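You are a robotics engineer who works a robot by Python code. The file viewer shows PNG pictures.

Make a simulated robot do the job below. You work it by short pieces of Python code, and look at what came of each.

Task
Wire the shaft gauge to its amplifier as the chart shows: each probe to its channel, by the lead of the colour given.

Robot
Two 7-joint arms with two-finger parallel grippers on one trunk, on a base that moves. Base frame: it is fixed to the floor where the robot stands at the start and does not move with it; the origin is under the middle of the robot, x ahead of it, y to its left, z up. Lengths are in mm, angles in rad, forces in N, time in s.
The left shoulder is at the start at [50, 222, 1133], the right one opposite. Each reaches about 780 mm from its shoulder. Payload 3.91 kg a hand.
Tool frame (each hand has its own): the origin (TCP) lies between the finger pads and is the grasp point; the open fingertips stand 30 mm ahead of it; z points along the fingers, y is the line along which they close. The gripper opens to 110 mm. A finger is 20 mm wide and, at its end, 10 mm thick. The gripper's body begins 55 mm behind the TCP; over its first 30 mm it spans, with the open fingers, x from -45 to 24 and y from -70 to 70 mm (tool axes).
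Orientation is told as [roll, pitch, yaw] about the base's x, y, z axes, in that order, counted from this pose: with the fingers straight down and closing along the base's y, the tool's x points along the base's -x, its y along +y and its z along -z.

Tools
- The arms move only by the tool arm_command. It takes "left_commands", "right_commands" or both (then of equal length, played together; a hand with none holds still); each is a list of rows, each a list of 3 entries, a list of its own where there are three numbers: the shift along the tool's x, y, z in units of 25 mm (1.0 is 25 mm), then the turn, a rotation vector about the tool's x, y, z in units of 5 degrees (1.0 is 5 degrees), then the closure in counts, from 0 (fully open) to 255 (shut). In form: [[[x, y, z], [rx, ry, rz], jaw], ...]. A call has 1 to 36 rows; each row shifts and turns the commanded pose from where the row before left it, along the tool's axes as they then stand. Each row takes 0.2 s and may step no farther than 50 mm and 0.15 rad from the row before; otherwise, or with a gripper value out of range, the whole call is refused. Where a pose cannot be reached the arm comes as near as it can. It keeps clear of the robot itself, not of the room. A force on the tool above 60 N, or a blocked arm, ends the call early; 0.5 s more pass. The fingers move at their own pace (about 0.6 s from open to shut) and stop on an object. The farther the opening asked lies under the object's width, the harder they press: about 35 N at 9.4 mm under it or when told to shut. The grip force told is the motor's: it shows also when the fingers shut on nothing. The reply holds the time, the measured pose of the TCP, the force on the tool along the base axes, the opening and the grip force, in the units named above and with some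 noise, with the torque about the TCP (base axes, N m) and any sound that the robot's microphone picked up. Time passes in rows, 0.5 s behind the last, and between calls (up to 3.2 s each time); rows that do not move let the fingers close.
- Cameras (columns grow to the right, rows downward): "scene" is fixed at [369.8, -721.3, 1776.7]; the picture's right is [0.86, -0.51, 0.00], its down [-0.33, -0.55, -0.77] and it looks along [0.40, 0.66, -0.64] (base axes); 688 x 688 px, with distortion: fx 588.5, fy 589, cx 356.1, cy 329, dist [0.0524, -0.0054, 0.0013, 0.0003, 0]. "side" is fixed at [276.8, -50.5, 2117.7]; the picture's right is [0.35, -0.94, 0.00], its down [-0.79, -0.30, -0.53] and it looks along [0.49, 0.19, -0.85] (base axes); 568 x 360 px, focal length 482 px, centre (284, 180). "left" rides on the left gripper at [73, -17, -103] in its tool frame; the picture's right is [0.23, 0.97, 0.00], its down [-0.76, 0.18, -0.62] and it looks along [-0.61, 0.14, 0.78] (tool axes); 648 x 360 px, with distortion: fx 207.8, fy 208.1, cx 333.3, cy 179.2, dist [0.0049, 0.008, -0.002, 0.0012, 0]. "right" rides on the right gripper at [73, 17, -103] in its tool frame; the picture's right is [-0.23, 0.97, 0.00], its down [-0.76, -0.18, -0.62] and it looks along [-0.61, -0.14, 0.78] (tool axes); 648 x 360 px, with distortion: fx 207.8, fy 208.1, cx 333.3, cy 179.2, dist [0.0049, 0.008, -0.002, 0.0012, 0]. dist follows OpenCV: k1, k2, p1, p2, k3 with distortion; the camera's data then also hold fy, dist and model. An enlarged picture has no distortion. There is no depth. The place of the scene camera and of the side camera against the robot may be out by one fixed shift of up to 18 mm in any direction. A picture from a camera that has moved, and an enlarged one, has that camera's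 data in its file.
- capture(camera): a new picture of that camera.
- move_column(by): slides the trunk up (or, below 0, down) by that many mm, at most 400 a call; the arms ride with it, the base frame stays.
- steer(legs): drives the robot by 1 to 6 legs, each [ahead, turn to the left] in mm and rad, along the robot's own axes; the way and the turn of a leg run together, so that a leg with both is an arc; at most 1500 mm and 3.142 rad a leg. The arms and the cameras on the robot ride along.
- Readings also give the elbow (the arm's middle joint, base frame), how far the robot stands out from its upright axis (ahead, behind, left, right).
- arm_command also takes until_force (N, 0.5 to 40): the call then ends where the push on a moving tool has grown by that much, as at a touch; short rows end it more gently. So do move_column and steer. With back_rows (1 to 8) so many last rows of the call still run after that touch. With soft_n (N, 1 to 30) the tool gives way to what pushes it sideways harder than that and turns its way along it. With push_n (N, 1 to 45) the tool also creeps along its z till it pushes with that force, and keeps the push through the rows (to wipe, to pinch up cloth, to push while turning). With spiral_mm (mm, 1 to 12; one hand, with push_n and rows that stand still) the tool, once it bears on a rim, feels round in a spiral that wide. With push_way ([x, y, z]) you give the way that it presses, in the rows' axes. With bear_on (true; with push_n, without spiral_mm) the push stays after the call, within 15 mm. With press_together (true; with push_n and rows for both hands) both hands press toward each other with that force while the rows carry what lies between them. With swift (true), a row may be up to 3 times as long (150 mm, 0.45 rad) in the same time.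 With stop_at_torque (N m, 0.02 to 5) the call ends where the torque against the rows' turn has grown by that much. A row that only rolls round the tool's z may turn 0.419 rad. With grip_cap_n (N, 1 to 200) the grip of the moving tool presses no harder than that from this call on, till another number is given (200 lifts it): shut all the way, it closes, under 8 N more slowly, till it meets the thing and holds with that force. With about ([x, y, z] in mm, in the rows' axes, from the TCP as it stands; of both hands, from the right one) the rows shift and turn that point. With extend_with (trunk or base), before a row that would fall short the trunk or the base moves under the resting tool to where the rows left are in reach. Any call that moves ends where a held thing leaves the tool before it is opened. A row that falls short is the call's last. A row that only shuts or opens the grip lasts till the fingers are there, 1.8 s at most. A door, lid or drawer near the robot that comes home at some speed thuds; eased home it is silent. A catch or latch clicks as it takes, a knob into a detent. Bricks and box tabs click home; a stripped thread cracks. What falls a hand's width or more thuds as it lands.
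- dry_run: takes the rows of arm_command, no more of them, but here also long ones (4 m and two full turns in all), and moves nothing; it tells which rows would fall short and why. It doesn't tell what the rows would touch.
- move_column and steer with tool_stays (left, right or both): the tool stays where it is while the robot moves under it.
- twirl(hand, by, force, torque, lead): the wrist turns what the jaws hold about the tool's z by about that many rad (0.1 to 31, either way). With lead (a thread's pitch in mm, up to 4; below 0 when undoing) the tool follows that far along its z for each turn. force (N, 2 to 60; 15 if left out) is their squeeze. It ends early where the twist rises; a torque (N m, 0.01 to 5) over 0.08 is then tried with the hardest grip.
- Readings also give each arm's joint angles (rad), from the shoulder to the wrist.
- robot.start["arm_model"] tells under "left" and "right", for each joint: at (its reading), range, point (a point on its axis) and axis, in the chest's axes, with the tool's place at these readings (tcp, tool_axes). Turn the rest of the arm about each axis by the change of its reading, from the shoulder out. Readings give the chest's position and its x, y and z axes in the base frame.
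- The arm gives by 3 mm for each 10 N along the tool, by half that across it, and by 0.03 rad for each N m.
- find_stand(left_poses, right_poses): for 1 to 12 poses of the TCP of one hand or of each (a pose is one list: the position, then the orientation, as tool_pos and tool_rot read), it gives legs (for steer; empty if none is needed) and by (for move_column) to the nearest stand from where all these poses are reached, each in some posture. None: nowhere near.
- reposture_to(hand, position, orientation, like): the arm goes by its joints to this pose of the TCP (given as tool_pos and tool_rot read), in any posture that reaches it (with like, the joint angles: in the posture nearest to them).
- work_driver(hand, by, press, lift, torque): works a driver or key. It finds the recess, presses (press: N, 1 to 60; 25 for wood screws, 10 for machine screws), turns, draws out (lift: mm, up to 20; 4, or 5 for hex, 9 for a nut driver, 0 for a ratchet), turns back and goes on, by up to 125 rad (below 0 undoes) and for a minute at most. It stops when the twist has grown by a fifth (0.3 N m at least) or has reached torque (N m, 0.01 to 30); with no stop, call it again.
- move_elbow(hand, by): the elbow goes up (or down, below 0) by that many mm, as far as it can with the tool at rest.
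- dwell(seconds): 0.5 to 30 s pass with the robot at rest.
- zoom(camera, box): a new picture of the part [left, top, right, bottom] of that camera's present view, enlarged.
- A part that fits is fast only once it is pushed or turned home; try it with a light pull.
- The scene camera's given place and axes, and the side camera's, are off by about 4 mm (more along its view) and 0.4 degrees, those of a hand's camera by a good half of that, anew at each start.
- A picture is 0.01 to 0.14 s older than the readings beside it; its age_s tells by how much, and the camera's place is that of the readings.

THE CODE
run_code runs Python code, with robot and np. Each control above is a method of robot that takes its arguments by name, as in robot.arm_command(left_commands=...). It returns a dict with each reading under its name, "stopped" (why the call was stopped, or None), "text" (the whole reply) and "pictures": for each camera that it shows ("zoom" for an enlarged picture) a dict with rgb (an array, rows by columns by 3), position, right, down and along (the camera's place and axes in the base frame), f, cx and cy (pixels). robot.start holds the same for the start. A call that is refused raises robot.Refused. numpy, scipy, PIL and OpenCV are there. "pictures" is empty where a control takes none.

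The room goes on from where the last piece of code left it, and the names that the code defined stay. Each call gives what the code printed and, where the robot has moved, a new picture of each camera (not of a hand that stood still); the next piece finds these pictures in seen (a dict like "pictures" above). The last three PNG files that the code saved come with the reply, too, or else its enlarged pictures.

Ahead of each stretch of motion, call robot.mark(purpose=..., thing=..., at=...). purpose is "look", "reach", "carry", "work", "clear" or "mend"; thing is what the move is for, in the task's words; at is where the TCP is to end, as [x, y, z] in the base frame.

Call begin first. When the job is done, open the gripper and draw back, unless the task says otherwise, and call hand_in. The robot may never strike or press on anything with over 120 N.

Request:
begin()

```text
The code runs in /workdir/runs/start0.
time: 0.0
left_tool_pos: [250.2, 507.3, 1087.4]
left_tool_rot: [0.001, 0.0, 0.001]
left_wrist_force: [-0.2, 0.2, 0.5]
left_wrist_torque: [0.03, 0.02, 0.0]
left_finger_gap: 109.9
left_grip_force: 0.1
left_joint angles: [0.85, 2.037, -0.635, 1.878, 1.944, -1.726, 0.017]
left_elbow: [-31.9, 494.1, 1227.6]
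right_tool_pos: [268.4, -355.6, 1042.5]
right_tool_rot: [0.0, -0.001, -0.002]
right_wrist_force: [-0.3, 0.0, -0.4]
right_wrist_torque: [0.01, -0.02, -0.01]
right_finger_gap: 109.8
right_grip_force: 0.2
right_joint angles: [0.469, 1.951, -0.243, 2.306, -1.152, 1.527, -2.55]
right_elbow: [18.7, -499.9, 1237.6]
trunk travel left (down, up): [-375.0, 107.0]
robot x, y, heading: [-4.6, -0.9, -0.004]
stands out: [316.0, 293.0, 577.0, 573.0]
chest position: [0.6, 0.2, 1132.8]
chest axes: [[1.0, 0.0, 0.0], [0.0, 1.0, 0.0], [0.0, 0.0, 1.0]]
at 0 s; pictures: scene, right, left, side
```

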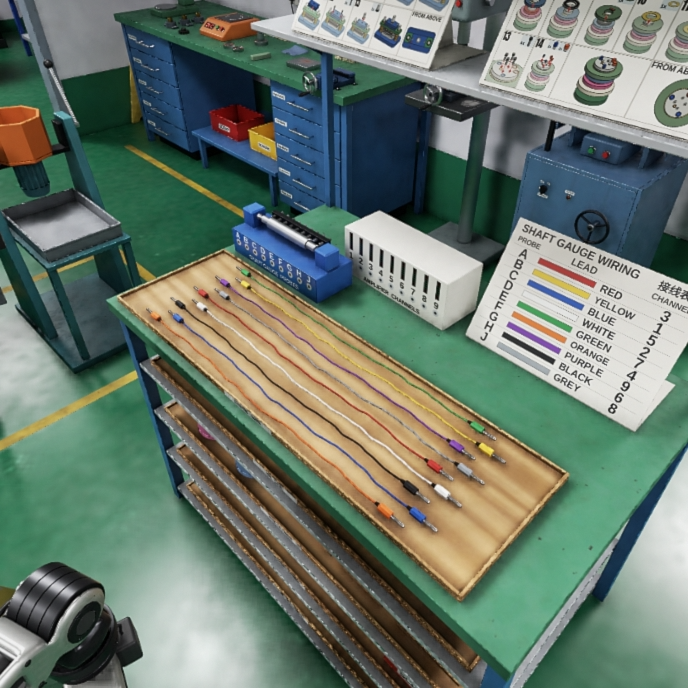

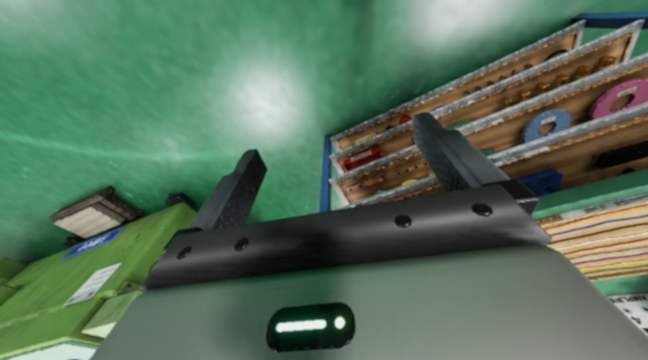

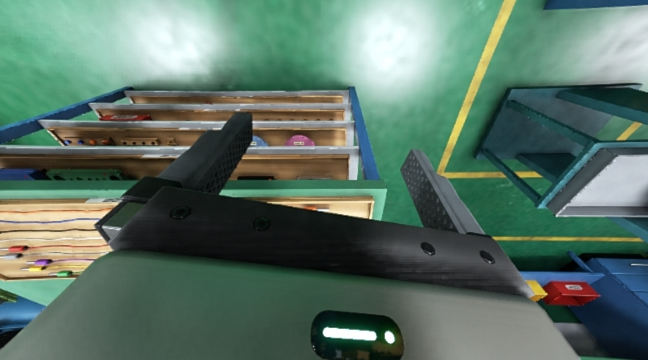

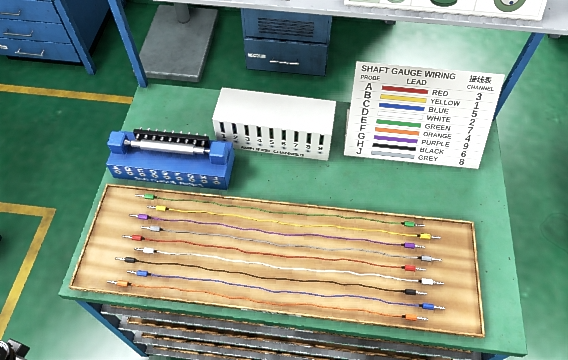

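```python
import numpy as np, cv2, json
from PIL import Image
print(robot.start.keys())
print(robot.start['text'] if 'text' in robot.start else '')
print(json.dumps(robot.start['arm_model'],default=lambda o:np.array(o).tolist()))
for k,v in robot.start['pictures'].items():
    print(k,{a:b for a,b in v.items() if a!='rgb'})
def save(p,name):
    Image.fromarray(np.asarray(p['rgb']).astype(np.uint8)).save(name)
z=robot.zoom(camera='scene',box=[220,180,370,330]); save(z['pictures']['zoom'],'a.png'); print({a:b for a,b in z['pictures']['zoom'].items() if a!='rgb'}, z['pictures']['zoom']['rgb'].shape)
z=robot.zoom(camera='scene',box=[335,195,485,345]); save(z['pictures']['zoom'],'b.png')
z=robot.zoom(camera='scene',box=[460,210,688,438]); save(z['pictures']['zoom'],'c.png')
```

```text
dict_keys(['stopped', 'text', 'time', 'left_tool_pos', 'left_tool_rot', 'left_wrist_force', 'left_wrist_torque', 'left_finger_gap', 'left_grip_force', 'left_joint angles', 'left_elbow', 'right_tool_pos', 'right_tool_rot', 'right_wrist_force', 'right_wrist_torque', 'right_finger_gap', 'right_grip_force', 'right_joint angles', 'right_elbow', 'trunk travel left (down, up)', 'robot x, y, heading', 'stands out', 'chest position', 'chest axes', 'pictures', 'arm_model'])
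time: 0.0
left_tool_pos: [250.2, 507.3, 1087.4]
left_tool_rot: [0.001, 0.0, 0.001]
left_wrist_force: [-0.2, 0.2, 0.5]
left_wrist_torque: [0.03, 0.02, 0.0]
left_finger_gap: 109.9
left_grip_force: 0.1
left_joint angles: [0.85, 2.037, -0.635, 1.878, 1.944, -1.726, 0.017]
left_elbow: [-31.9, 494.1, 1227.6]
right_tool_pos: [268.4, -355.6, 1042.5]
right_tool_rot: [0.0, -0.001, -0.002]
right_wrist_force: [-0.3, 0.0, -0.4]
right_wrist_torque: [0.01, -0.02, -0.01]
right_finger_gap: 109.8
right_grip_force: 0.2
right_joint angles: [0.469, 1.951, -0.243, 2.306, -1.152, 1.527, -2.55]
right_elbow: [18.7, -499.9, 1237.6]
trunk travel left (down, up): [-375.0, 107.0]
robot x, y, heading: [-4.6, -0.9, -0.004]
stands out: [316.0, 293.0, 577.0, 573.0]
chest position: [0.6, 0.2, 1132.8]
chest axes: [[1.0, 0.0, 0.0], [0.0, 1.0, 0.0], [0.0, 0.0, 1.0]]
{"left": {"at": [0.85085, 2.03662, -0.6346, 1.87867, 1.9436, -1.72578, 0.0171], "range": [[-1.15192, 2.96706], [-0.40143, 2.56563], [-2.56563, 2.56563], [0.03491, 2.51327], [-2.86234, 2.86234], [-2.00713, 2.00713], [-3.00197, 3.00197]], "point": [[50.0, 157.8, 0.0], [50.0, 222.2, 0.0], [19.9, 302.0, 26.4], [-31.9, 493.5, 93.3], [58.3, 510.5, 114.7], [251.8, 507.2, 144.9], [251.8, 507.2, 89.9]], "axis": [[0.0, -1.0, 0.0], [0.6594, 0.0, 0.7518], [0.3377, -0.8934, -0.2962], [0.15, 0.3617, -0.9201], [-0.9879, 0.017, -0.1544], [-0.0172, -0.9999, -0.0001], [0.0, -0.0001, 1.0]], "slides": [false, false, false, false, false, false, false], "tcp": [251.8, 507.2, -45.1], "tool_axes": [[-1.0, 0.0, 0.0], [0.0, 1.0, 0.0001], [0.0, 0.0001, -1.0]]}, "right": {"at": [0.47019, 1.95128, -0.24208, 2.30488, -1.15122, 1.52734, -2.5501], "range": [[-1.15192, 2.96706], [-0.40143, 2.56563], [-2.56563, 2.56563], [0.03491, 2.51327], [-2.86234, 2.86234], [-2.00713, 2.00713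], [-3.00197, 3.00197]], "point": [[50.0, -157.8, 0.0], [50.0, -222.2, 0.0], [35.0, -305.1, 29.6], [19.3, -500.3, 103.3], [106.2, -464.1, 107.6], [268.8, -355.2, 99.2], [268.9, -355.2, 44.2]], "axis": [[0.0, -1.0, 0.0], [-0.8915, 0.0, -0.4531], [-0.1682, -0.9285, 0.331], [-0.1947, 0.3605, 0.9122], [0.8302, 0.5559, -0.0425], [-0.5564, 0.8309, -0.0004], [0.001, 0.0002, -1.0]], "slides": [false, false, false, false, false, false, false], "tcp": [269.0, -355.2, -90.8], "tool_axes": [[-1.0, 0.0014, -0.001], [0.0014, 1.0, 0.0002], [0.001, 0.0002, -1.0]]}}
scene {'position': array([ 369.8, -721.3, 1776.7]), 'right': array([ 0.8582, -0.5132,  0.    ]), 'down': array([-0.3269, -0.5466, -0.771 ]), 'along': array([ 0.3957,  0.6617, -0.6369]), 'f': 588.5, 'cx': 356.1, 'cy': 329.0, 'fy': 589.0, 'dist': array([ 0.0524, -0.0054,  0.0013,  0.0003,  0.    ]), 'model': 'radial', 'age_s': 0.047}
right {'position': array([ 195.2, -338.4, 1145.4]), 'right': array([ 0.2289,  0.9734, -0.0012]), 'down': array([ 0.7601, -0.178 ,  0.625 ]), 'along': array([ 0.6082, -0.144 , -0.7807]), 'f': 207.8, 'cx': 333.3, 'cy': 179.2, 'fy': 208.1, 'dist': array([ 0.0049,  0.008 , -0.002 ,  0.0012,  0.    ]), 'model': 'radial', 'age_s': 0.037}
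left {'position': array([ 178.3,  489.4, 1191.6]), 'right': array([-2.281e-01,  9.736e-01,  4.000e-04]), 'down': array([0.7619, 0.1783, 0.6227]), 'along': array([ 0.6062,  0.1424, -0.7824]), 'f': 207.8, 'cx': 333.3, 'cy': 179.2, 'fy': 208.1, 'dist': array([ 0.0049,  0.008 , -0.002 ,  0.0012,  0.    ]), 'model': 'radial', 'age_s': 0.038}
side {'position': array([ 276.8,  -50.5, 2117.7]), 'right': array([ 0.3544, -0.9351,  0.    ]), 'down': array([-0.7937, -0.3008, -0.5288]), 'along': array([ 0.4945,  0.1874, -0.8487]), 'f': 481.5, 'cx': 284.0, 'cy': 180.0, 'age_s': 0.046}
{'position': array([ 369.8, -721.3, 1776.7]), 'right': array([ 0.8582, -0.5132,  0.    ]), 'down': array([-0.3269, -0.5466, -0.771 ]), 'along': array([ 0.3957,  0.6617, -0.6369]), 'f': 2705.7, 'cx': 624.0, 'cy': 683.0, 'age_s': 0.047} (688, 688, 3)
at 0 s; pictures: a.png, b.png, c.png
```

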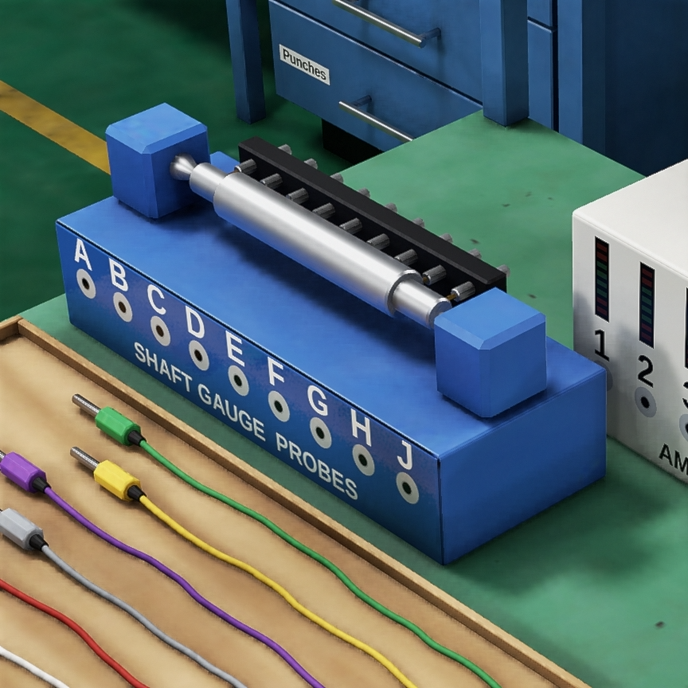

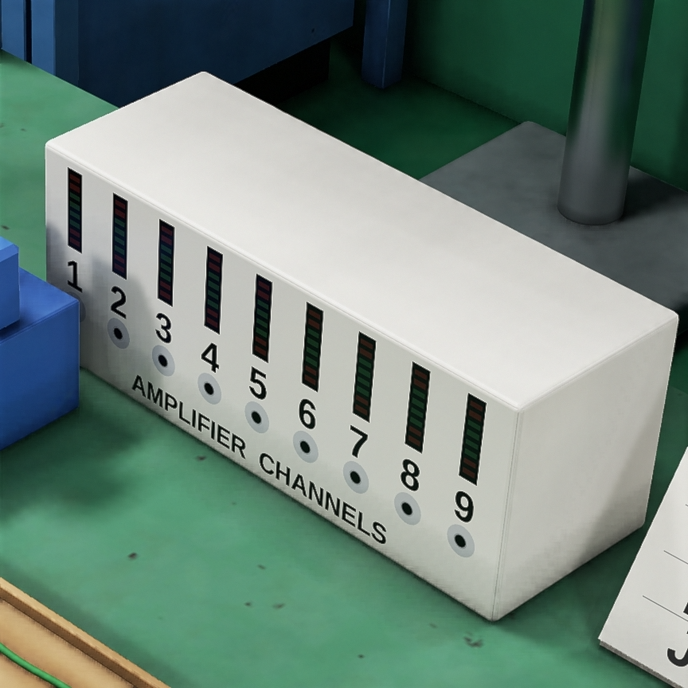

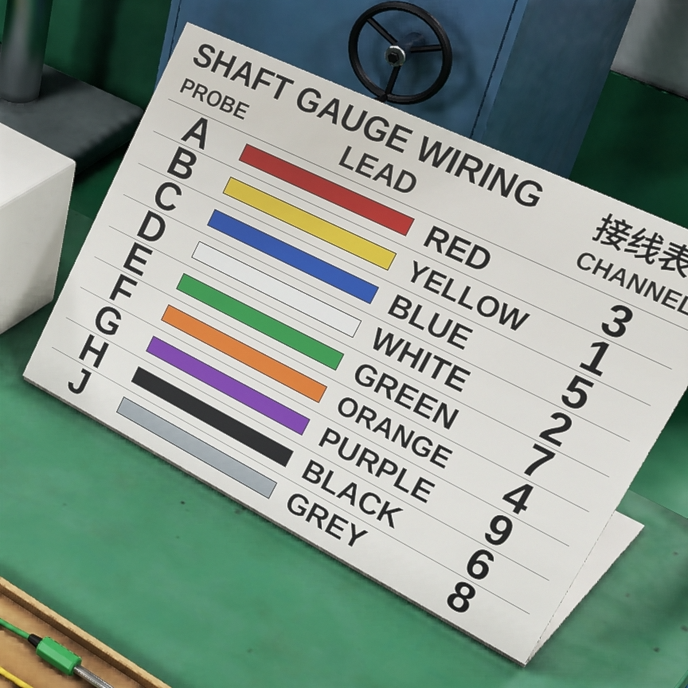

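```python
Z={}
def zoom(cam,box,name):
    z=robot.zoom(camera=cam,box=box); p=z['pictures']['zoom']; Z[name]=p; save(p,name+'.png'); return p
zoom('side',[95,110,245,205],'s_g')
zoom('side',[200,80,350,175],'s_a')
zoom('side',[335,55,505,175],'s_c')
print(Z['s_g']['rgb'].shape)
```

```text
(360, 568, 3)
at 0 s; pictures: s_g.png, s_a.png, s_c.png
```

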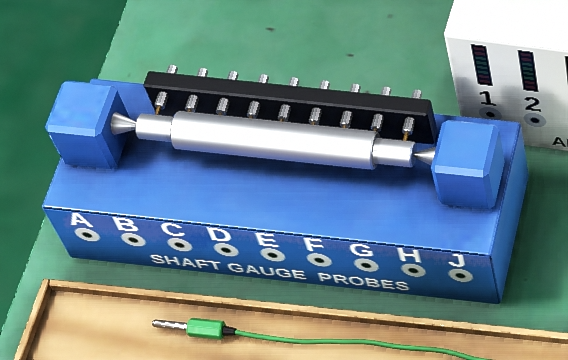

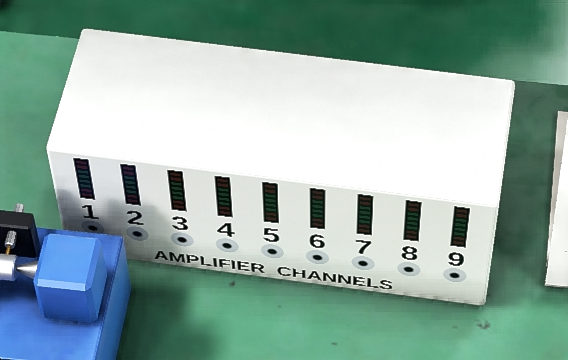

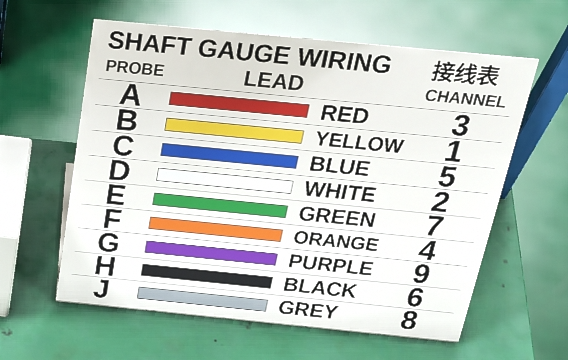

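```python
zoom('scene',[360,405,520,565],'c_r')
zoom('scene',[135,235,265,365],'c_l')
zoom('scene',[370,470,445,545],'c_r2')
```

```text
at 0 s; pictures: c_r.png, c_l.png, c_r2.png
```

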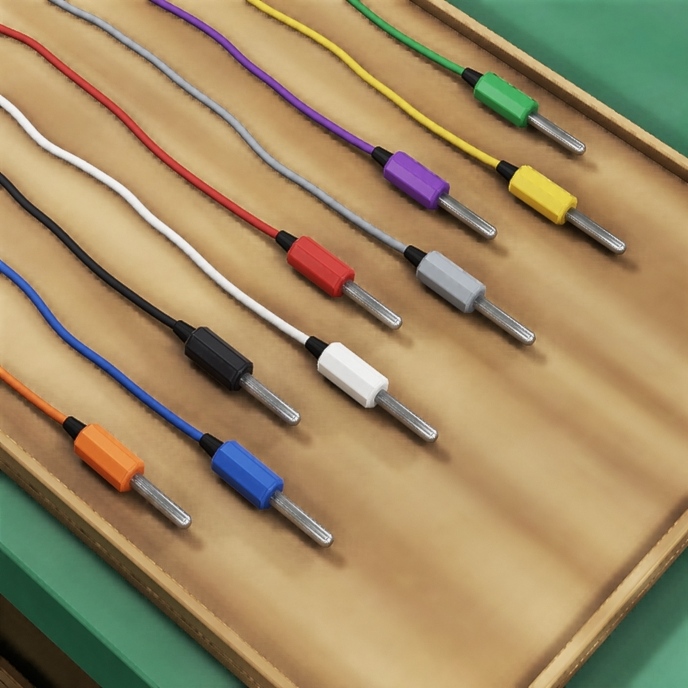

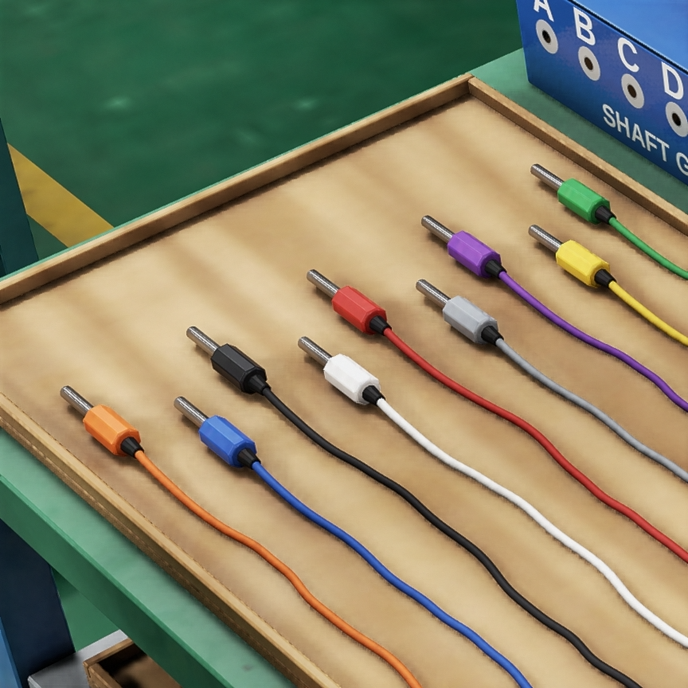

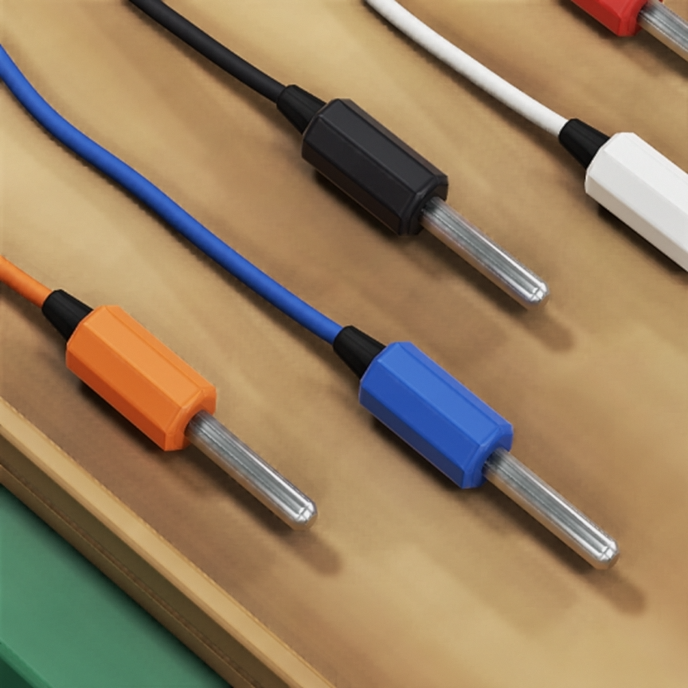

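```python
def ray(p,u,v):
    if 'dist' in p and p.get('dist') is not None:
        K=np.array([[p['f'],0,p['cx']],[0,p.get('fy',p['f']),p['cy']],[0,0,1.]])
        xy=cv2.undistortPoints(np.array([[[u,v]]],float),K,np.array(p['dist'],float))[0,0]
    else:
        xy=np.array([(u-p['cx'])/p['f'],(v-p['cy'])/p['f']])
    d=np.array(p['along'])+xy[0]*np.array(p['right'])+xy[1]*np.array(p['down'])
    return np.array(p['position'],float),d/np.linalg.norm(d)
def tri(obs):
    A=np.zeros((3,3));b=np.zeros(3);rs=[]
    for p,u,v in obs:
        o,d=ray(p,u,v);M=np.eye(3)-np.outer(d,d);A+=M;b+=M@o;rs.append((o,d))
    X=np.linalg.solve(A,b)
    return X,[np.linalg.norm(np.cross(X-o,d)) for o,d in rs]
def onz(p,u,v,z):
    o,d=ray(p,u,v);return o+d*(z-o[2])/d[2]
def proj(p,X):
    X=np.atleast_2d(np.array(X,float))-np.array(p['position'])
    c=np.stack([X@np.array(p['right']),X@np.array(p['down']),X@np.array(p['along'])],1)
    if p.get('dist') is not None:
        K=np.array([[p['f'],0,p['cx']],[0,p.get('fy',p['f']),p['cy']],[0,0,1.]])
        return cv2.projectPoints(c,np.zeros(3),np.zeros(3),K,np.array(p['dist'],float))[0][:,0]
    return np.stack([p['cx']+p['f']*c[:,0]/c[:,2],p['cy']+p['f']*c[:,1]/c[:,2]],1)
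np.set_printoptions(precision=2,suppress=True,linewidth=200)
zoom('scene',[220,180,370,330],'c_g'); zoom('scene',[335,195,485,345],'c_a')
gs=[(86,283),(122,306),(160,330),(198,355),(238,380),(279,406),(321,433),(363,460),(407,487)]
ss=[(87,235),(133,240),(179,245),(226,250),(272,255),(319,260),(366,266),(413,271),(460,276)]
for a,b in zip(gs,ss): print(tri([(Z['c_g'],*a),(Z['s_g'],*b)]))
ga=[(118,333),(162,360),(209,388),(256,417),(305,446),(355,477),(407,509),(460,541)]
sa=[(137,234),(182,239),(227,245),(272,251),(317,257),(363,263),(408,269),(455,275)]
for a,b in zip(ga,sa): print(tri([(Z['c_a'],*a),(Z['s_a'],*b)]))
print('gauge corners')
for a,b in [((56,220),(43,207)),((441,459),(493,254)),((445,564),(499,303)),((72,325),(73,257)),((606,366),(521,122))]: print(tri([(Z['c_g'],*a),(Z['s_g'],*b)]))
print('amp corners')
for a,b in [((46,146),(47,150)),((520,412),(497,207)),((495,621),(485,304)),((678,315),(514,82)),((204,71),(83,29))]: print(tri([(Z['c_a'],*a),(Z['s_a'],*b)]))
S=robot.start['pictures']
print('tray')
for a,b in [((118,297),(70,288)),((224,249),(107,185)),((569,474),(473,221)),((461,599),(484,336))]: print(tri([(S['scene'],*a),(S['side'],*b)]))
print('table')
for a,b in [((107,302),(58,294)),((510,676),(527,353))]: print(tri([(S['scene'],*a),(S['side'],*b)]))
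zoom('side',[85,180,205,300],'s_l'); zoom('side',[365,210,485,330],'s_r')
```

```text
(array([831.26, 694.41, 901.33]), [np.float64(3.399167747940379), np.float64(3.399167747940038)])
(array([839.93, 657.8 , 901.43]), [np.float64(3.4800217883856885), np.float64(3.4800217883857774)])
(array([849.33, 621.95, 900.44]), [np.float64(3.3452663335476522), np.float64(3.3452663335479076)])
(array([858.08, 584.92, 900.32]), [np.float64(3.649278719384647), np.float64(3.649278719384685)])
(array([867.56, 549.27, 899.27]), [np.float64(3.4290207513635376), np.float64(3.429020751363552)])
(array([876.85, 512.71, 898.68]), [np.float64(3.4137449348134608), np.float64(3.413744934813252)])
(array([885.7 , 475.93, 897.93]), [np.float64(3.0928828163199467), np.float64(3.092882816320052)])
(array([894.42, 439.28, 897.99]), [np.float64(3.2582137632804673), np.float64(3.25821376328019)])
(array([903.43, 402.76, 898.13]), [np.float64(3.090379478576747), np.float64(3.0903794785766627)])
(array([1063.47,  409.64,  896.78]), [np.float64(3.269187579853031), np.float64(3.2691875798524848)])
(array([1071.21,  372.64,  897.01]), [np.float64(3.7778085624092754), np.float64(3.7778085624091626)])
(array([1079.55,  335.78,  896.22]), [np.float64(3.5279980937237565), np.float64(3.5279980937233644)])
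(array([1087.33,  298.95,  895.68]), [np.float64(3.5868201830223243), np.float64(3.586820183021901)])
(array([1095.32,  262.2 ,  895.34]), [np.float64(3.3395384581492826), np.float64(3.33953845814915)])
(array([1103.02,  224.8 ,  895.05]), [np.float64(3.527412035567744), np.float64(3.52741203556742)])
(array([1111.77,  188.6 ,  893.27]), [np.float64(3.4166287101989834), np.float64(3.41662871019874)])
(array([1118.81,  150.47,  894.28]), [np.float64(3.599241840444714), np.float64(3.599241840444968)])
gauge corners
(array([826.31, 719.57, 934.8 ]), [np.float64(3.4451871616994434), np.float64(3.4451871616994856)])
(array([912.65, 375.21, 930.9 ]), [np.float64(3.879809856910301), np.float64(3.8798098569105104)])
(array([912.53, 378.01, 856.82]), [np.float64(3.267441309135265), np.float64(3.267441309135442)])
(array([827.04, 719.47, 859.31]), [np.float64(4.212081841847724), np.float64(4.2120818418478025)])
(array([1034.54,  405.4 ,  933.41]), [np.float64(3.160062168112895), np.float64(3.1600621681129146)])
amp corners
(array([1052.07,  472.82,  992.89]), [np.float64(2.604761733509609), np.float64(2.6047617335097635)])
(array([1125.92,  124.71,  990.31]), [np.float64(2.7005138660796084), np.float64(2.700513866079396)])
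(array([1126.75,  124.11,  854.66]), [np.float64(3.799303931670926), np.float64(3.799303931670807)])
(array([1249.98,  150.32,  992.16]), [np.float64(2.7047409745936735), np.float64(2.7047409745930975)])
(array([1176.61,  498.66,  994.89]), [np.float64(2.6446863690992526), np.float64(2.6446863690995146)])
tray
(array([477.27, 635.71, 877.3 ]), [np.float64(3.3325962790854238), np.float64(3.332596279085628)])
(array([790.74, 715.21, 878.32]), [np.float64(2.37268135229869), np.float64(2.372681352298496)])
(array([1067.52, -337.87,  861.01]), [np.float64(4.433194488613055), np.float64(4.433194488612649)])
(array([ 746.78, -418.47,  857.76]), [np.float64(4.710740700426053), np.float64(4.710740700426073)])
table
(array([453.57, 671.78, 848.76]), [np.float64(5.913604087297905), np.float64(5.913604087297915)])
(array([ 748.42, -533.64,  836.38]), [np.float64(6.784277749136109), np.float64(6.784277749136366)])
at 0 s; pictures: c_a.png, s_l.png, s_r.png
```

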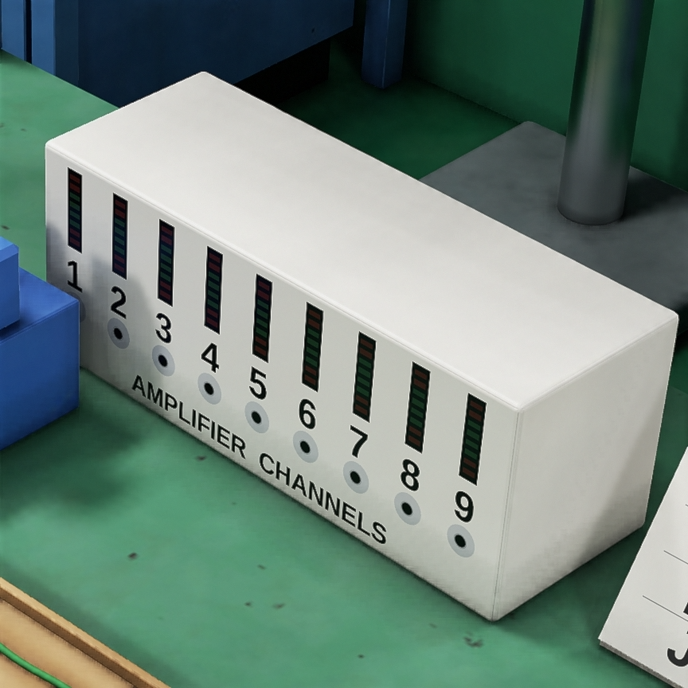

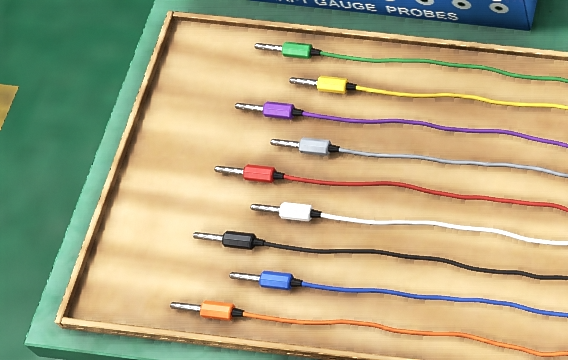

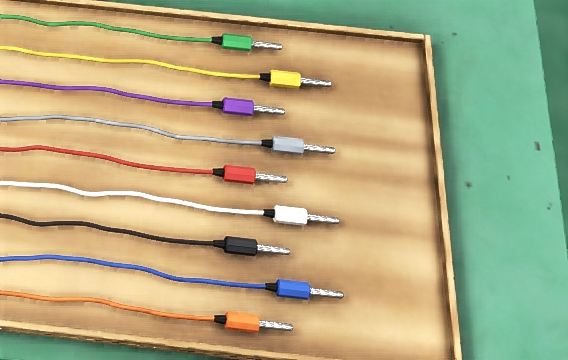

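```python
zoom('scene',[305,225,395,315],'c_gap'); zoom('side',[185,115,275,195],'s_gap'); zoom('side',[90,40,330,200],'s_wide')
```

```text
at 0 s; pictures: c_gap.png, s_gap.png, s_wide.png
```

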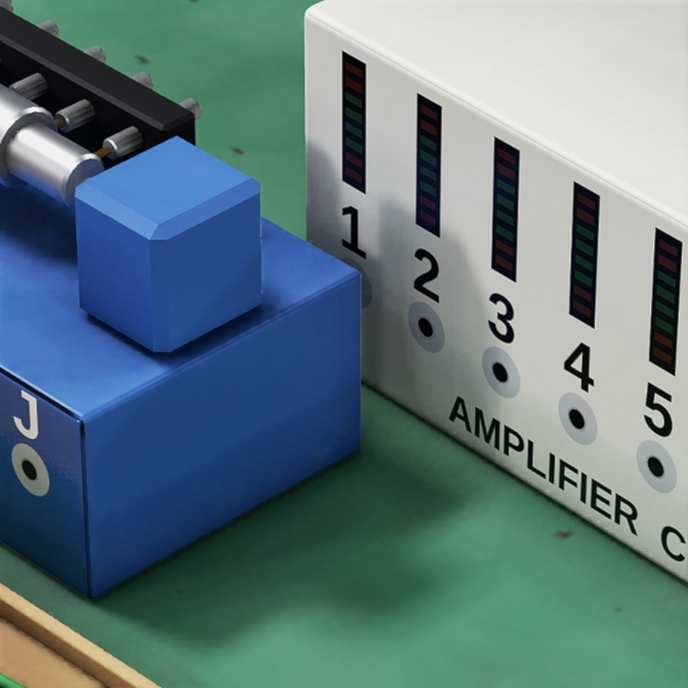

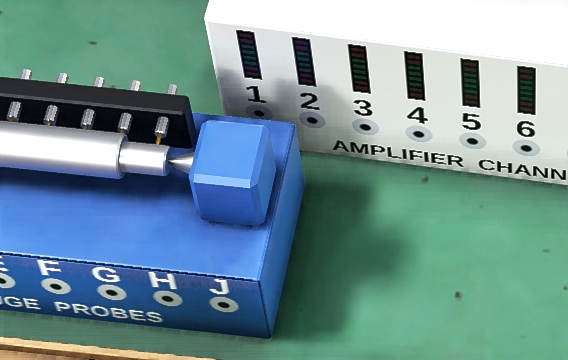

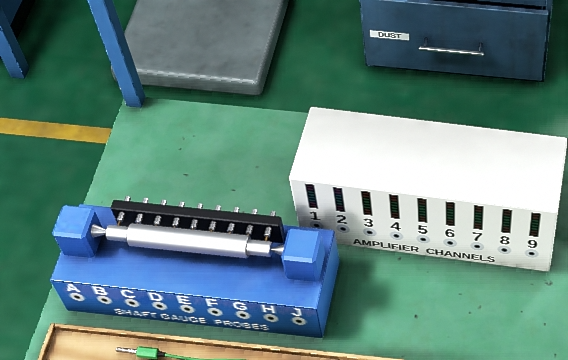

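```python
zoom('scene',[435,270,525,360],'c_ch'); zoom('side',[300,100,390,180],'s_ch'); zoom('scene',[195,190,335,290],'c_le')
```

```text
at 0 s; pictures: c_ch.png, s_ch.png, c_le.png
```

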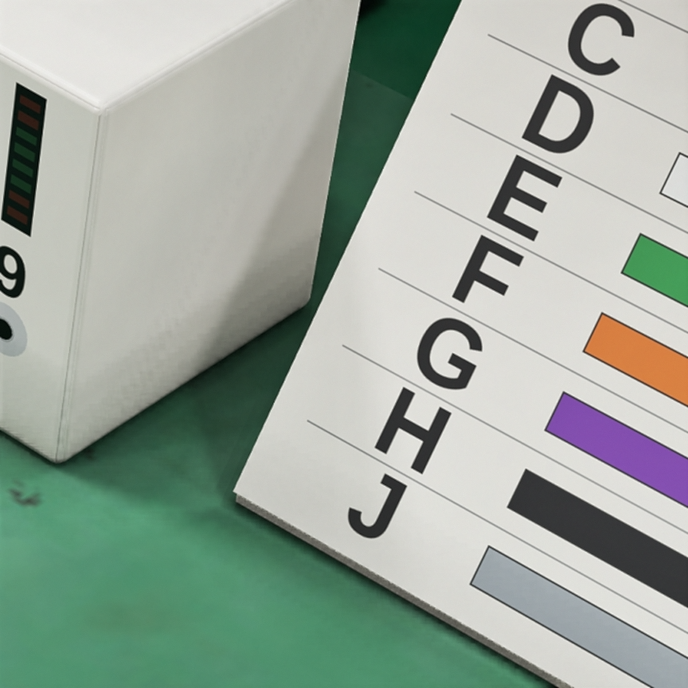

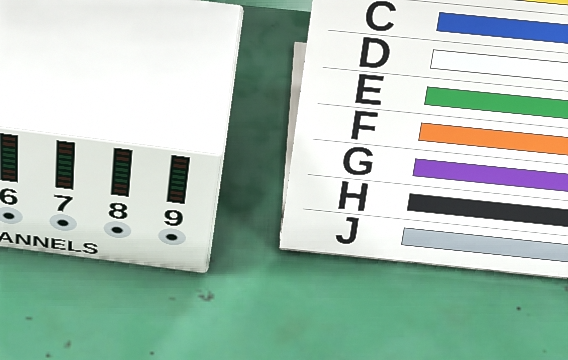

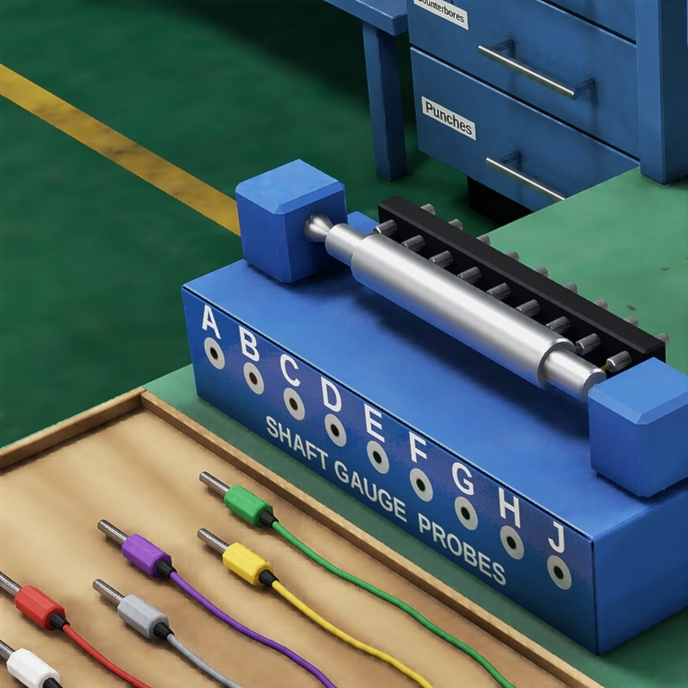

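```python
from scipy.optimize import least_squares
from scipy.spatial.transform import Rotation as Rot
def blob(p,u,v,r=9,dark=True):
    g=cv2.cvtColor(np.asarray(p['rgb']).astype(np.uint8),cv2.COLOR_RGB2GRAY).astype(float)
    u0,v0=int(round(u)),int(round(v)); w=g[v0-r:v0+r+1,u0-r:u0+r+1]
    th=(w.min()+np.percentile(w,80))/2
    n,lab=cv2.connectedComponents((w<th).astype(np.uint8))
    yy,xx=np.mgrid[-r:r+1,-r:r+1]
    best=min(range(1,n),key=lambda k:np.hypot(xx[lab==k].mean(),yy[lab==k].mean()))
    m=lab==best
    return (u0+xx[m].mean(),v0+yy[m].mean())
OBS={}
for n,a,b in zip('ABCDEFGHJ',gs,ss): OBS['g'+n]=[('scene',Z['c_g'],*blob(Z['c_g'],*a,r=7)),('side',Z['s_g'],*blob(Z['s_g'],*b,r=5))]
for n,a,b in zip('23456789',ga,sa): OBS['a'+n]=[('scene',Z['c_a'],*blob(Z['c_a'],*a,r=8)),('side',Z['s_a'],*blob(Z['s_a'],*b,r=6))]
cols=['green','yellow','purple','grey','red','white','black','blue','orange']
tl_c=[(532,167),(530,229),(423,219),(418,283),(309,273),(300,340),(189,330),(176,401),(63,390)]
tl_s=[(255,46),(290,80),(235,106),(271,142),(215,169),(251,207),(193,235),(230,275),(170,305)]
tr_c=[(583,150),(624,249),(494,235),(533,340),(400,324),(436,437),(298,421),(331,542),(189,523)]
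tr_s=[(282,47),(331,84),(285,112),(335,150),(287,179),(340,220),(290,251),(343,294),(293,327)]
for c,a,b,d,e in zip(cols,tl_c,tl_s,tr_c,tr_s):
    OBS['L'+c]=[('scene',Z['c_l'],*a),('side',Z['s_l'],*b)]
    OBS['R'+c]=[('scene',Z['c_r'],*d),('side',Z['s_r'],*e)]
OBS['chartBL']=[('scene',Z['c_ch'],234,493),('side',Z['s_ch'],280,247)]
OBS['ampBR']=[('scene',Z['c_ch'],59,463),('side',Z['s_ch'],207,272)]
OBS['ampTR']=[('scene',Z['c_ch'],102,112),('side',Z['s_ch'],221,155)]
OBS['ampTL']=[('scene',Z['c_a'],46,146),('side',Z['s_a'],47,150)]
OBS['ampTRb']=[('scene',Z['c_a'],679,315),('side',Z['s_a'],515,81)]
OBS['ampTLb']=[('scene',Z['c_a'],204,70),('side',Z['s_a'],82,28)]
OBS['gTL']=[('scene',Z['c_le'],182,287),('side',Z['s_g'],42,207)]
OBS['gTR']=[('scene',Z['c_gap'],82,421),('side',Z['s_gap'],262,285)]
OBS['gBR']=[('scene',Z['c_gap'],92,599),('side',Z['s_gap'],271,338)]
OBS['gTRb']=[('scene',Z['c_gap'],361,271),('side',Z['s_gap'],297,123)]
OBS['blkFR']=[('scene',Z['c_gap'],158,222),('side',Z['s_gap'],253,181)]
OBS['blkBL']=[('scene',Z['c_gap'],176,136),('side',Z['s_gap'],206,120)]
OBS['trayBL']=[('scene',Z['c_le'],142,389),('side',Z['s_l'],168,11)]
OBS['chartTL']=[('scene',S['scene'],521.5,217.5),('side',Z['s_c'],95,19)]
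def corr(p,x):
    R=Rot.from_rotvec(x[3:6]).as_matrix(); q=dict(p)
    q['position']=np.array(p['position'])+x[:3]
    for k in('right','down','along'): q[k]=R@np.array(p[k])
    return q
names=list(OBS)
X0=np.array([tri([o[1:] for o in OBS[n]])[0] for n in names])
def res(x):
    c={'scene':x[:6],'side':x[6:12]}; X=x[12:].reshape(-1,3); r=[]
    for n,P in zip(names,X):
        for cam,p,u,v in OBS[n]:
            s=0.7 if n[0] in 'ga' and len(n)==2 else 2.0
            r+=list((proj(corr(p,c[cam]),P)[0]-[u,v])/s)
    for k in c: r+=list(c[k][:3]/4)+list(c[k][3:]/0.005)
    d=dict(zip(names,X))
    for grp in ([n for n in names if n[0]=='g' and len(n)==2],[n for n in names if n[0]=='a' and len(n)==2],[n for n in names if n[0] in 'LR'],['ampTR','ampTL','ampTRb','ampTLb'],['gTL','gTR','gTRb'],['gBR','ampBR']):
        z=np.array([d[n][2] for n in grp]); r+=list((z-z.mean())/0.7)
    return np.array(r)
sol=least_squares(res,np.r_[np.zeros(12),X0.ravel()],x_scale=np.r_[[1,1,1,.001,.001,.001]*2,np.ones(X0.size)])
CC={'scene':sol.x[:6],'side':sol.x[6:12]}; PT=dict(zip(names,sol.x[12:].reshape(-1,3)))
print(sol.cost,len(sol.fun),CC['scene'][:3],np.degrees(CC['scene'][3:]),CC['side'][:3],np.degrees(CC['side'][3:]))
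tb=[onz(corr(S['side'],CC['side']),*q,PT['gBR'][2]) for q in [(58,294),(527,353),(140,85)]]
d=tb[0]-tb[1]; TH=np.arctan2(-d[0],d[1]); print('table yaw',np.degrees(TH))
def T(P):
    P=np.array(P,float); c,s=np.cos(TH),np.sin(TH); return np.stack([c*P[...,0]+s*P[...,1],-s*P[...,0]+c*P[...,1],P[...,2]],-1)
def Ti(P):
    P=np.array(P,float); c,s=np.cos(TH),np.sin(TH); return np.stack([c*P[...,0]-s*P[...,1],s*P[...,0]+c*P[...,1],P[...,2]],-1)
for n in names: print(n,PT[n],T(PT[n]))
print(T(np.array(tb)))
for q in [(24,342),(143,10)]: print(T(onz(corr(Z['s_l'],CC['side']),*q,PT['gBR'][2])))
for q in [(124,98),(300,111),(108,138),(92,185)]: print(T(onz(corr(Z['s_wide'],CC['side']),*q,PT['gBR'][2])))
```

```text
4.779206510723849 252 [ 1.09  1.34 -2.27] [-0.18 -0.14 -0.07] [-1.09 -1.34  2.27] [-0.08  0.21 -0.01]
table yaw 13.619432448919204
gA [834.   697.81 891.08] [974.87 481.8  891.08]
gB [842.91 660.83 890.9 ] [974.82 443.76 890.9 ]
gC [851.83 624.02 890.96] [974.81 405.89 890.96]
gD [860.73 587.1  890.96] [974.78 367.92 890.96]
gE [869.68 550.23 890.88] [974.79 329.98 890.88]
gF [878.55 513.19 890.93] [974.69 291.88 890.93]
gG [887.5  476.32 890.93] [974.71 253.94 890.93]
gH [896.49 439.42 890.79] [974.75 215.97 890.79]
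gJ [905.32 402.47 890.84] [974.64 177.97 890.84]
a2 [1065.71  409.18  889.86] [1132.1   146.73  889.86]
a3 [1073.31  371.97  889.9 ] [1130.72  108.77  889.9 ]
a4 [1081.02  334.57  889.91] [1129.4    70.61  889.91]
a5 [1088.71  297.21  889.93] [1128.08   32.49  889.93]
a6 [1096.35  260.    889.91] [1126.75   -5.47  889.91]
a7 [1104.02  222.82  889.92] [1125.44  -43.41  889.92]
a8 [1111.78  185.54  889.81] [1124.21  -81.47  889.81]
a9 [1119.44  148.25  889.87] [1122.87 -119.52  889.87]
Lgreen [791.57 621.25 864.95] [915.6  417.39 864.95]
Rgreen [ 999.45 -212.28  864.92] [ 921.36 -441.65  864.92]
Lyellow [769.37 568.98 864.92] [881.71 371.81 864.92]
Ryellow [ 977.53 -264.24  864.91] [ 887.82 -486.99  864.91]
Lpurple [725.59 605.08 864.92] [847.67 417.21 864.92]
Rpurple [ 933.18 -229.01  864.94] [ 853.02 -442.3   864.94]
Lgrey [703.56 552.97 864.95] [813.99 371.76 864.95]
Rgrey [ 911.69 -280.61  864.91] [ 819.98 -487.39  864.91]
Lred [659.8  588.69 864.96] [779.87 416.77 864.96]
Rred [ 867.99 -245.03  864.9 ] [ 785.89 -442.53  864.9 ]
Lwhite [637.54 536.94 864.98] [746.04 371.72 864.98]
Rwhite [ 845.96 -297.11  864.97] [ 752.22 -487.96  864.97]
Lblack [593.83 572.65 864.93] [711.98 416.72 864.93]
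Rblack [ 801.71 -261.59  864.9 ] [ 717.57 -443.02  864.9 ]
Lblue [571.39 520.51 864.95] [677.89 371.33 864.95]
Rblue [ 779.82 -313.31  864.88] [ 684.12 -488.12  864.88]
Lorange [527.75 556.38 864.92] [643.93 416.47 864.92]
Rorange [ 735.97 -277.63  864.96] [ 649.9  -443.13  864.96]
chartBL [1163.22   79.11  852.79] [1149.14 -197.02  852.79]
ampBR [1126.34  121.41  850.47] [1123.26 -147.23  850.47]
ampTR [1126.29  122.23  987.5 ] [1123.4  -146.42  987.5 ]
ampTL [1053.63  471.3   987.45] [1134.98  209.95  987.45]
ampTRb [1251.94  147.66  987.67] [1251.5  -151.29  987.67]
ampTLb [1180.53  499.95  987.6 ] [1265.06  207.91  987.6 ]
gTL [828.57 722.19 925.12] [975.33 506.78 925.12]
gTR [911.44 373.04 925.49] [973.65 147.93 925.49]
gBR [913.36 375.54 850.41] [976.11 149.91 850.41]
gTRb [1036.68  404.15  925.4 ] [1102.69  148.68  925.4 ]
blkFR [951.38 390.82 979.96] [1016.66  155.8   979.96]
blkBL [986.   441.29 975.52] [1062.19  196.7   975.52]
trayBL [796.85 725.27 863.73] [945.23 517.24 863.73]
chartTL [1312.26  113.97 1111.23] [1302.2  -198.23 1111.23]
[[ 598.51  543.28  850.41]
 [ 598.51 -693.65  850.41]
 [1361.79  535.04  850.41]]
[598.65 542.36 850.41]
[950.61 549.9  850.41]
[1367.94  540.84  850.41]
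[1375.55  261.01  850.41]
[1284.96  542.05  850.41]
[1193.2   539.27  850.41]
at 0 s; pictures: none, as the robot has not moved
```

```python
def ov(p,pts,name,lines=(),scale=1):
    im=np.ascontiguousarray(np.asarray(p['rgb']).astype(np.uint8)).copy()
    if scale!=1: im=cv2.resize(im,None,fx=scale,fy=scale,interpolation=cv2.INTER_CUBIC)
    f=lambda q:tuple(np.round(((q+0.5)*scale-0.5)*16).astype(int))
    for P in pts:
        cv2.circle(im,f(proj(p,P)[0]),32,(255,0,255),-1,cv2.LINE_AA,4)
    for a,b in lines:
        cv2.line(im,f(proj(p,a)[0]),f(proj(p,b)[0]),(255,0,255),1,cv2.LINE_AA,4)
    Image.fromarray(im).save(name)
p=corr(Z['c_r2'],CC['scene'])
for n,q in dict(tip=(614,562),pinbase=(489,460),boot_end=(340,337),b1=(360,395),b2=(403,343),b3=(512,425),b4=(468,489),pa=(531,511),pb=(548,489)).items(): print(n,T(onz(p,*q,865)))
def plug_lines(tip,d,pin=32,body=34,af=18,boot=12,rp=3.5):
    d=d/np.linalg.norm(d); s=np.cross([0,0,1.],d); s/=np.linalg.norm(s); w=np.cross(d,s)
    L=[];r=af/2/np.cos(np.pi/8)
    ring=[r*(np.cos(a)*s+np.sin(a)*w) for a in np.pi/8+np.arange(8)*np.pi/4]
    for i in range(8):
        a,b=ring[i],ring[(i+1)%8]
        L+=[(tip-d*pin+a,tip-d*pin+b),(tip-d*(pin+body)+a,tip-d*(pin+body)+b),(tip-d*pin+a,tip-d*(pin+body)+a)]
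    L.append((tip,tip-d*(pin+body+boot)))
    return L
dR=PT['Rblue']-PT['Lblue']; dR/=np.linalg.norm(dR)
ov(p,[PT['Rblue']],'o.png',plug_lines(PT['Rblue'],dR)+plug_lines(PT['Rorange'],dR),scale=1.5)
print(robot.find_stand(left_poses=[list(Ti([945,480,908]))+[0,-0.52,TH]],right_poses=[list(Ti([1100,140,908]))+[0,-0.52,TH],list(Ti([1100,-160,908]))+[0,-0.52,TH]])['text'])
```

```text
tip [ 683.22 -488.84  865.  ]
pinbase [ 682.97 -458.56  865.  ]
boot_end [ 682.89 -420.95  865.  ]
b1 [ 676.06 -432.13  865.  ]
b2 [ 690.58 -430.35  865.  ]
b3 [ 691.84 -456.73  865.  ]
b4 [ 675.42 -459.81  865.  ]
pa [ 680.34 -471.13  865.  ]
pb [ 686.2  -470.37  865.  ]
legs: None
by: None
at 0 s; pictures: scene, side, o.png
```

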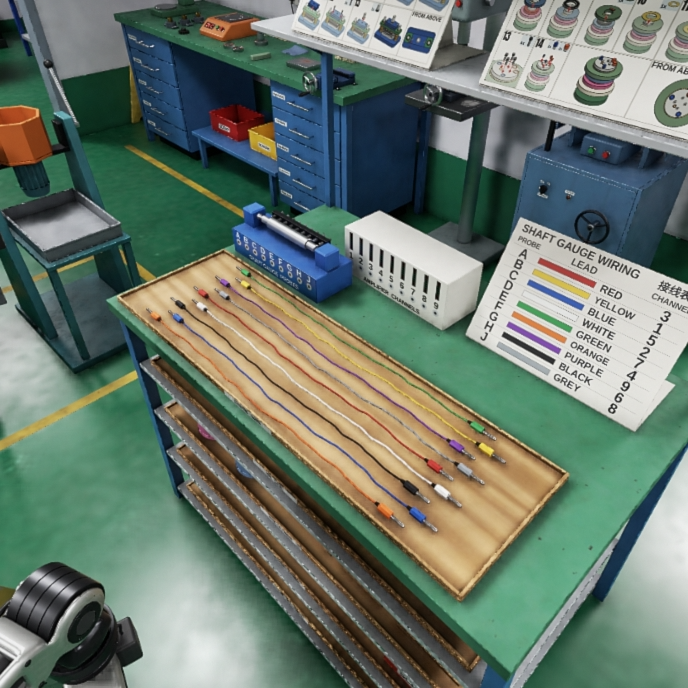

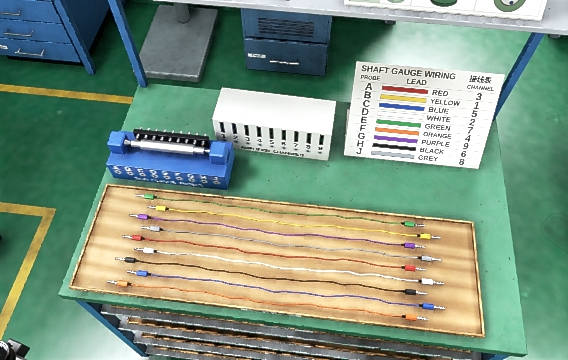

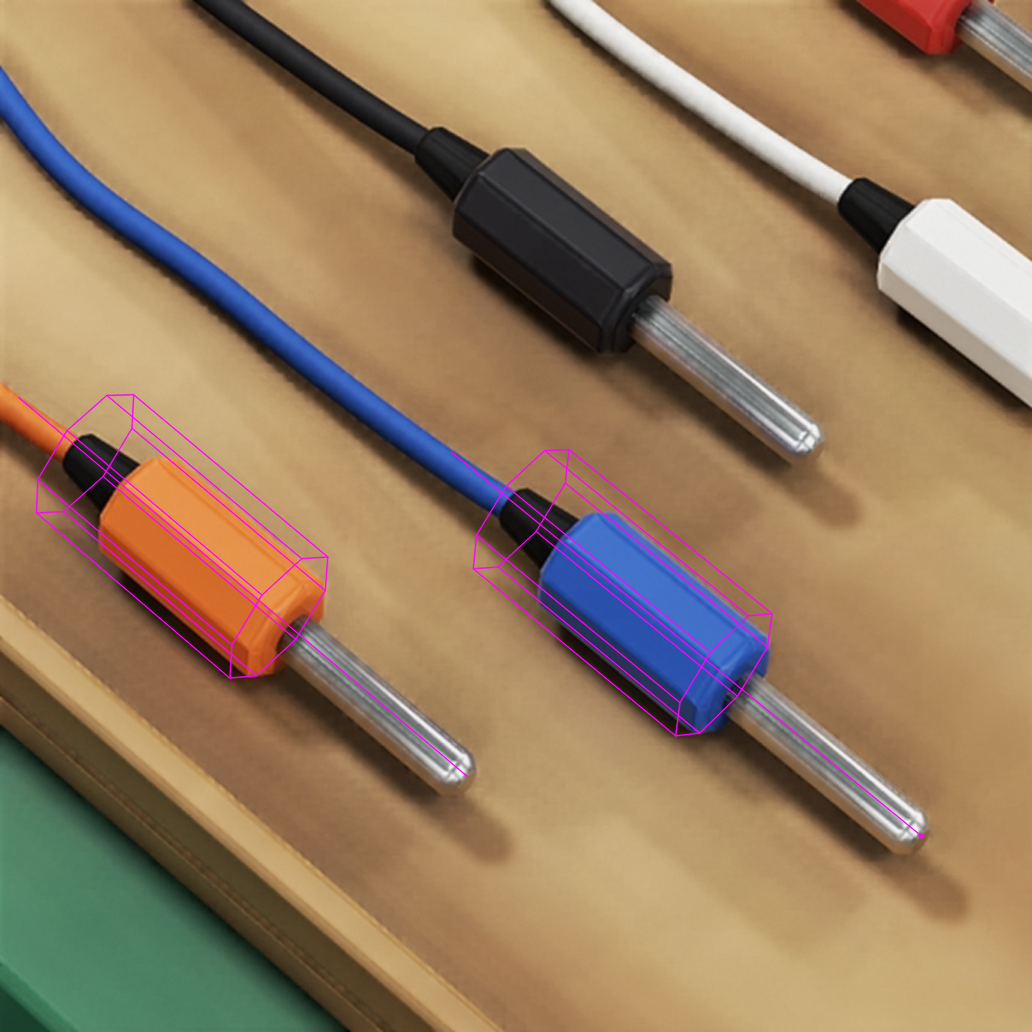

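```python
AM=robot.start['arm_model']
def rotm(a,t):
    K=np.array([[0,-a[2],a[1]],[a[2],0,-a[0]],[-a[1],a[0],0]]); return np.eye(3)+np.sin(t)*K+(1-np.cos(t))*K@K
MD={h:dict(at=np.array(AM[h]['at']),rng=np.array(AM[h]['range']),pt=np.array(AM[h]['point']),ax=np.array([np.array(a)/np.linalg.norm(a) for a in AM[h]['axis']]),tcp=np.array(AM[h]['tcp']),R=np.array(AM[h]['tool_axes']).T) for h in AM}
def fk(h,q):
    m=MD[h];R=np.eye(3);t=np.zeros(3);ps=[];axs=[]
    for i in range(7):
        ps.append(R@m['pt'][i]+t);axs.append(R@m['ax'][i])
        Ri=rotm(m['ax'][i],q[i]-m['at'][i]); t=t+R@(m['pt'][i]-Ri@m['pt'][i]); R=R@Ri
    return R@m['tcp']+t,R@m['R'],np.array(ps),np.array(axs)
def ik(h,p,R,q0,it=80,margin=0.02):
    m=MD[h];q=np.array(q0,float)
    for k in range(it):
        P,Rq,ps,axs=fk(h,q); e=np.r_[(p-P)/300,Rot.from_matrix(R@Rq.T).as_rotvec()]
        if np.linalg.norm(e)<5e-4: break
        J=np.r_[np.cross(axs,P-ps).T/300,axs.T]
        free=np.ones(7,bool)
        for _ in range(3):
            Jf=J*free; dq=Jf.T@np.linalg.solve(Jf@Jf.T+2e-3*np.eye(6),e)
            bad=((q+dq<m['rng'][:,0]+margin)&(dq<0)&(q<=m['rng'][:,0]+margin+1e-9))|((q+dq>m['rng'][:,1]-margin)&(dq>0)&(q>=m['rng'][:,1]-margin-1e-9))
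            if not (bad&free).any(): break
            free&=~bad
        dq*=min(1,0.3/max(1e-9,np.abs(dq).max())); q=np.clip(q+dq,m['rng'][:,0]+margin,m['rng'][:,1]-margin)
    P,Rq,ps,axs=fk(h,q)
    return q,np.linalg.norm(p-P),np.linalg.norm(Rot.from_matrix(R@Rq.T).as_rotvec())
R0=np.diag([-1.,1,-1])
def rpy2R(r): return Rot.from_euler('xyz',r).as_matrix()@R0
def R2rpy(R): return Rot.from_matrix(R@R0.T).as_euler('xyz')
for h in MD:
    best=0
    for e in np.linspace(0.035,1.2,8):
        q=MD[h]['at'].copy();q[3]=e;P,R,ps,ax=fk(h,q);print(h,round(e,2),np.linalg.norm(ps[5]-ps[1]).round(1),end='; ')
    print()
for poses in ([list(Ti([1100,140,908]))+[0,-0.52,TH]],[list(Ti([1100,-160,908]))+[0,-0.52,TH]],[list(Ti([1100,140,908]))+[0,-0.52,TH],list(Ti([1100,-160,908]))+[0,-0.52,TH]]):
    print(robot.find_stand(right_poses=poses)['text'])
print(robot.find_stand(left_poses=[list(Ti([945,480,908]))+[0,-0.52,TH]])['text'])
```

```text
left 0.04 586.3; left 0.2 586.7; left 0.37 583.1; left 0.53 575.5; left 0.7 563.8; left 0.87 548.3; left 1.03 529.0; left 1.2 506.0; 
right 0.04 586.1; right 0.2 586.6; right 0.37 583.0; right 0.53 575.3; right 0.7 563.7; right 0.87 548.2; right 1.03 528.9; right 1.2 505.9; 
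legs: [[0.0, 0.927], [375.0, 0.0], [0.0, 0.644]]
by: 0.0
legs: [[300.0, 0.0], [0.0, 1.571]]
by: 0.0
legs: [[300.0, 0.0], [0.0, 1.571]]
by: 0.0
legs: [[0.0, 0.927], [375.0, 0.0], [0.0, -0.927]]
by: 0.0
at 0 s; pictures: scene, side
```

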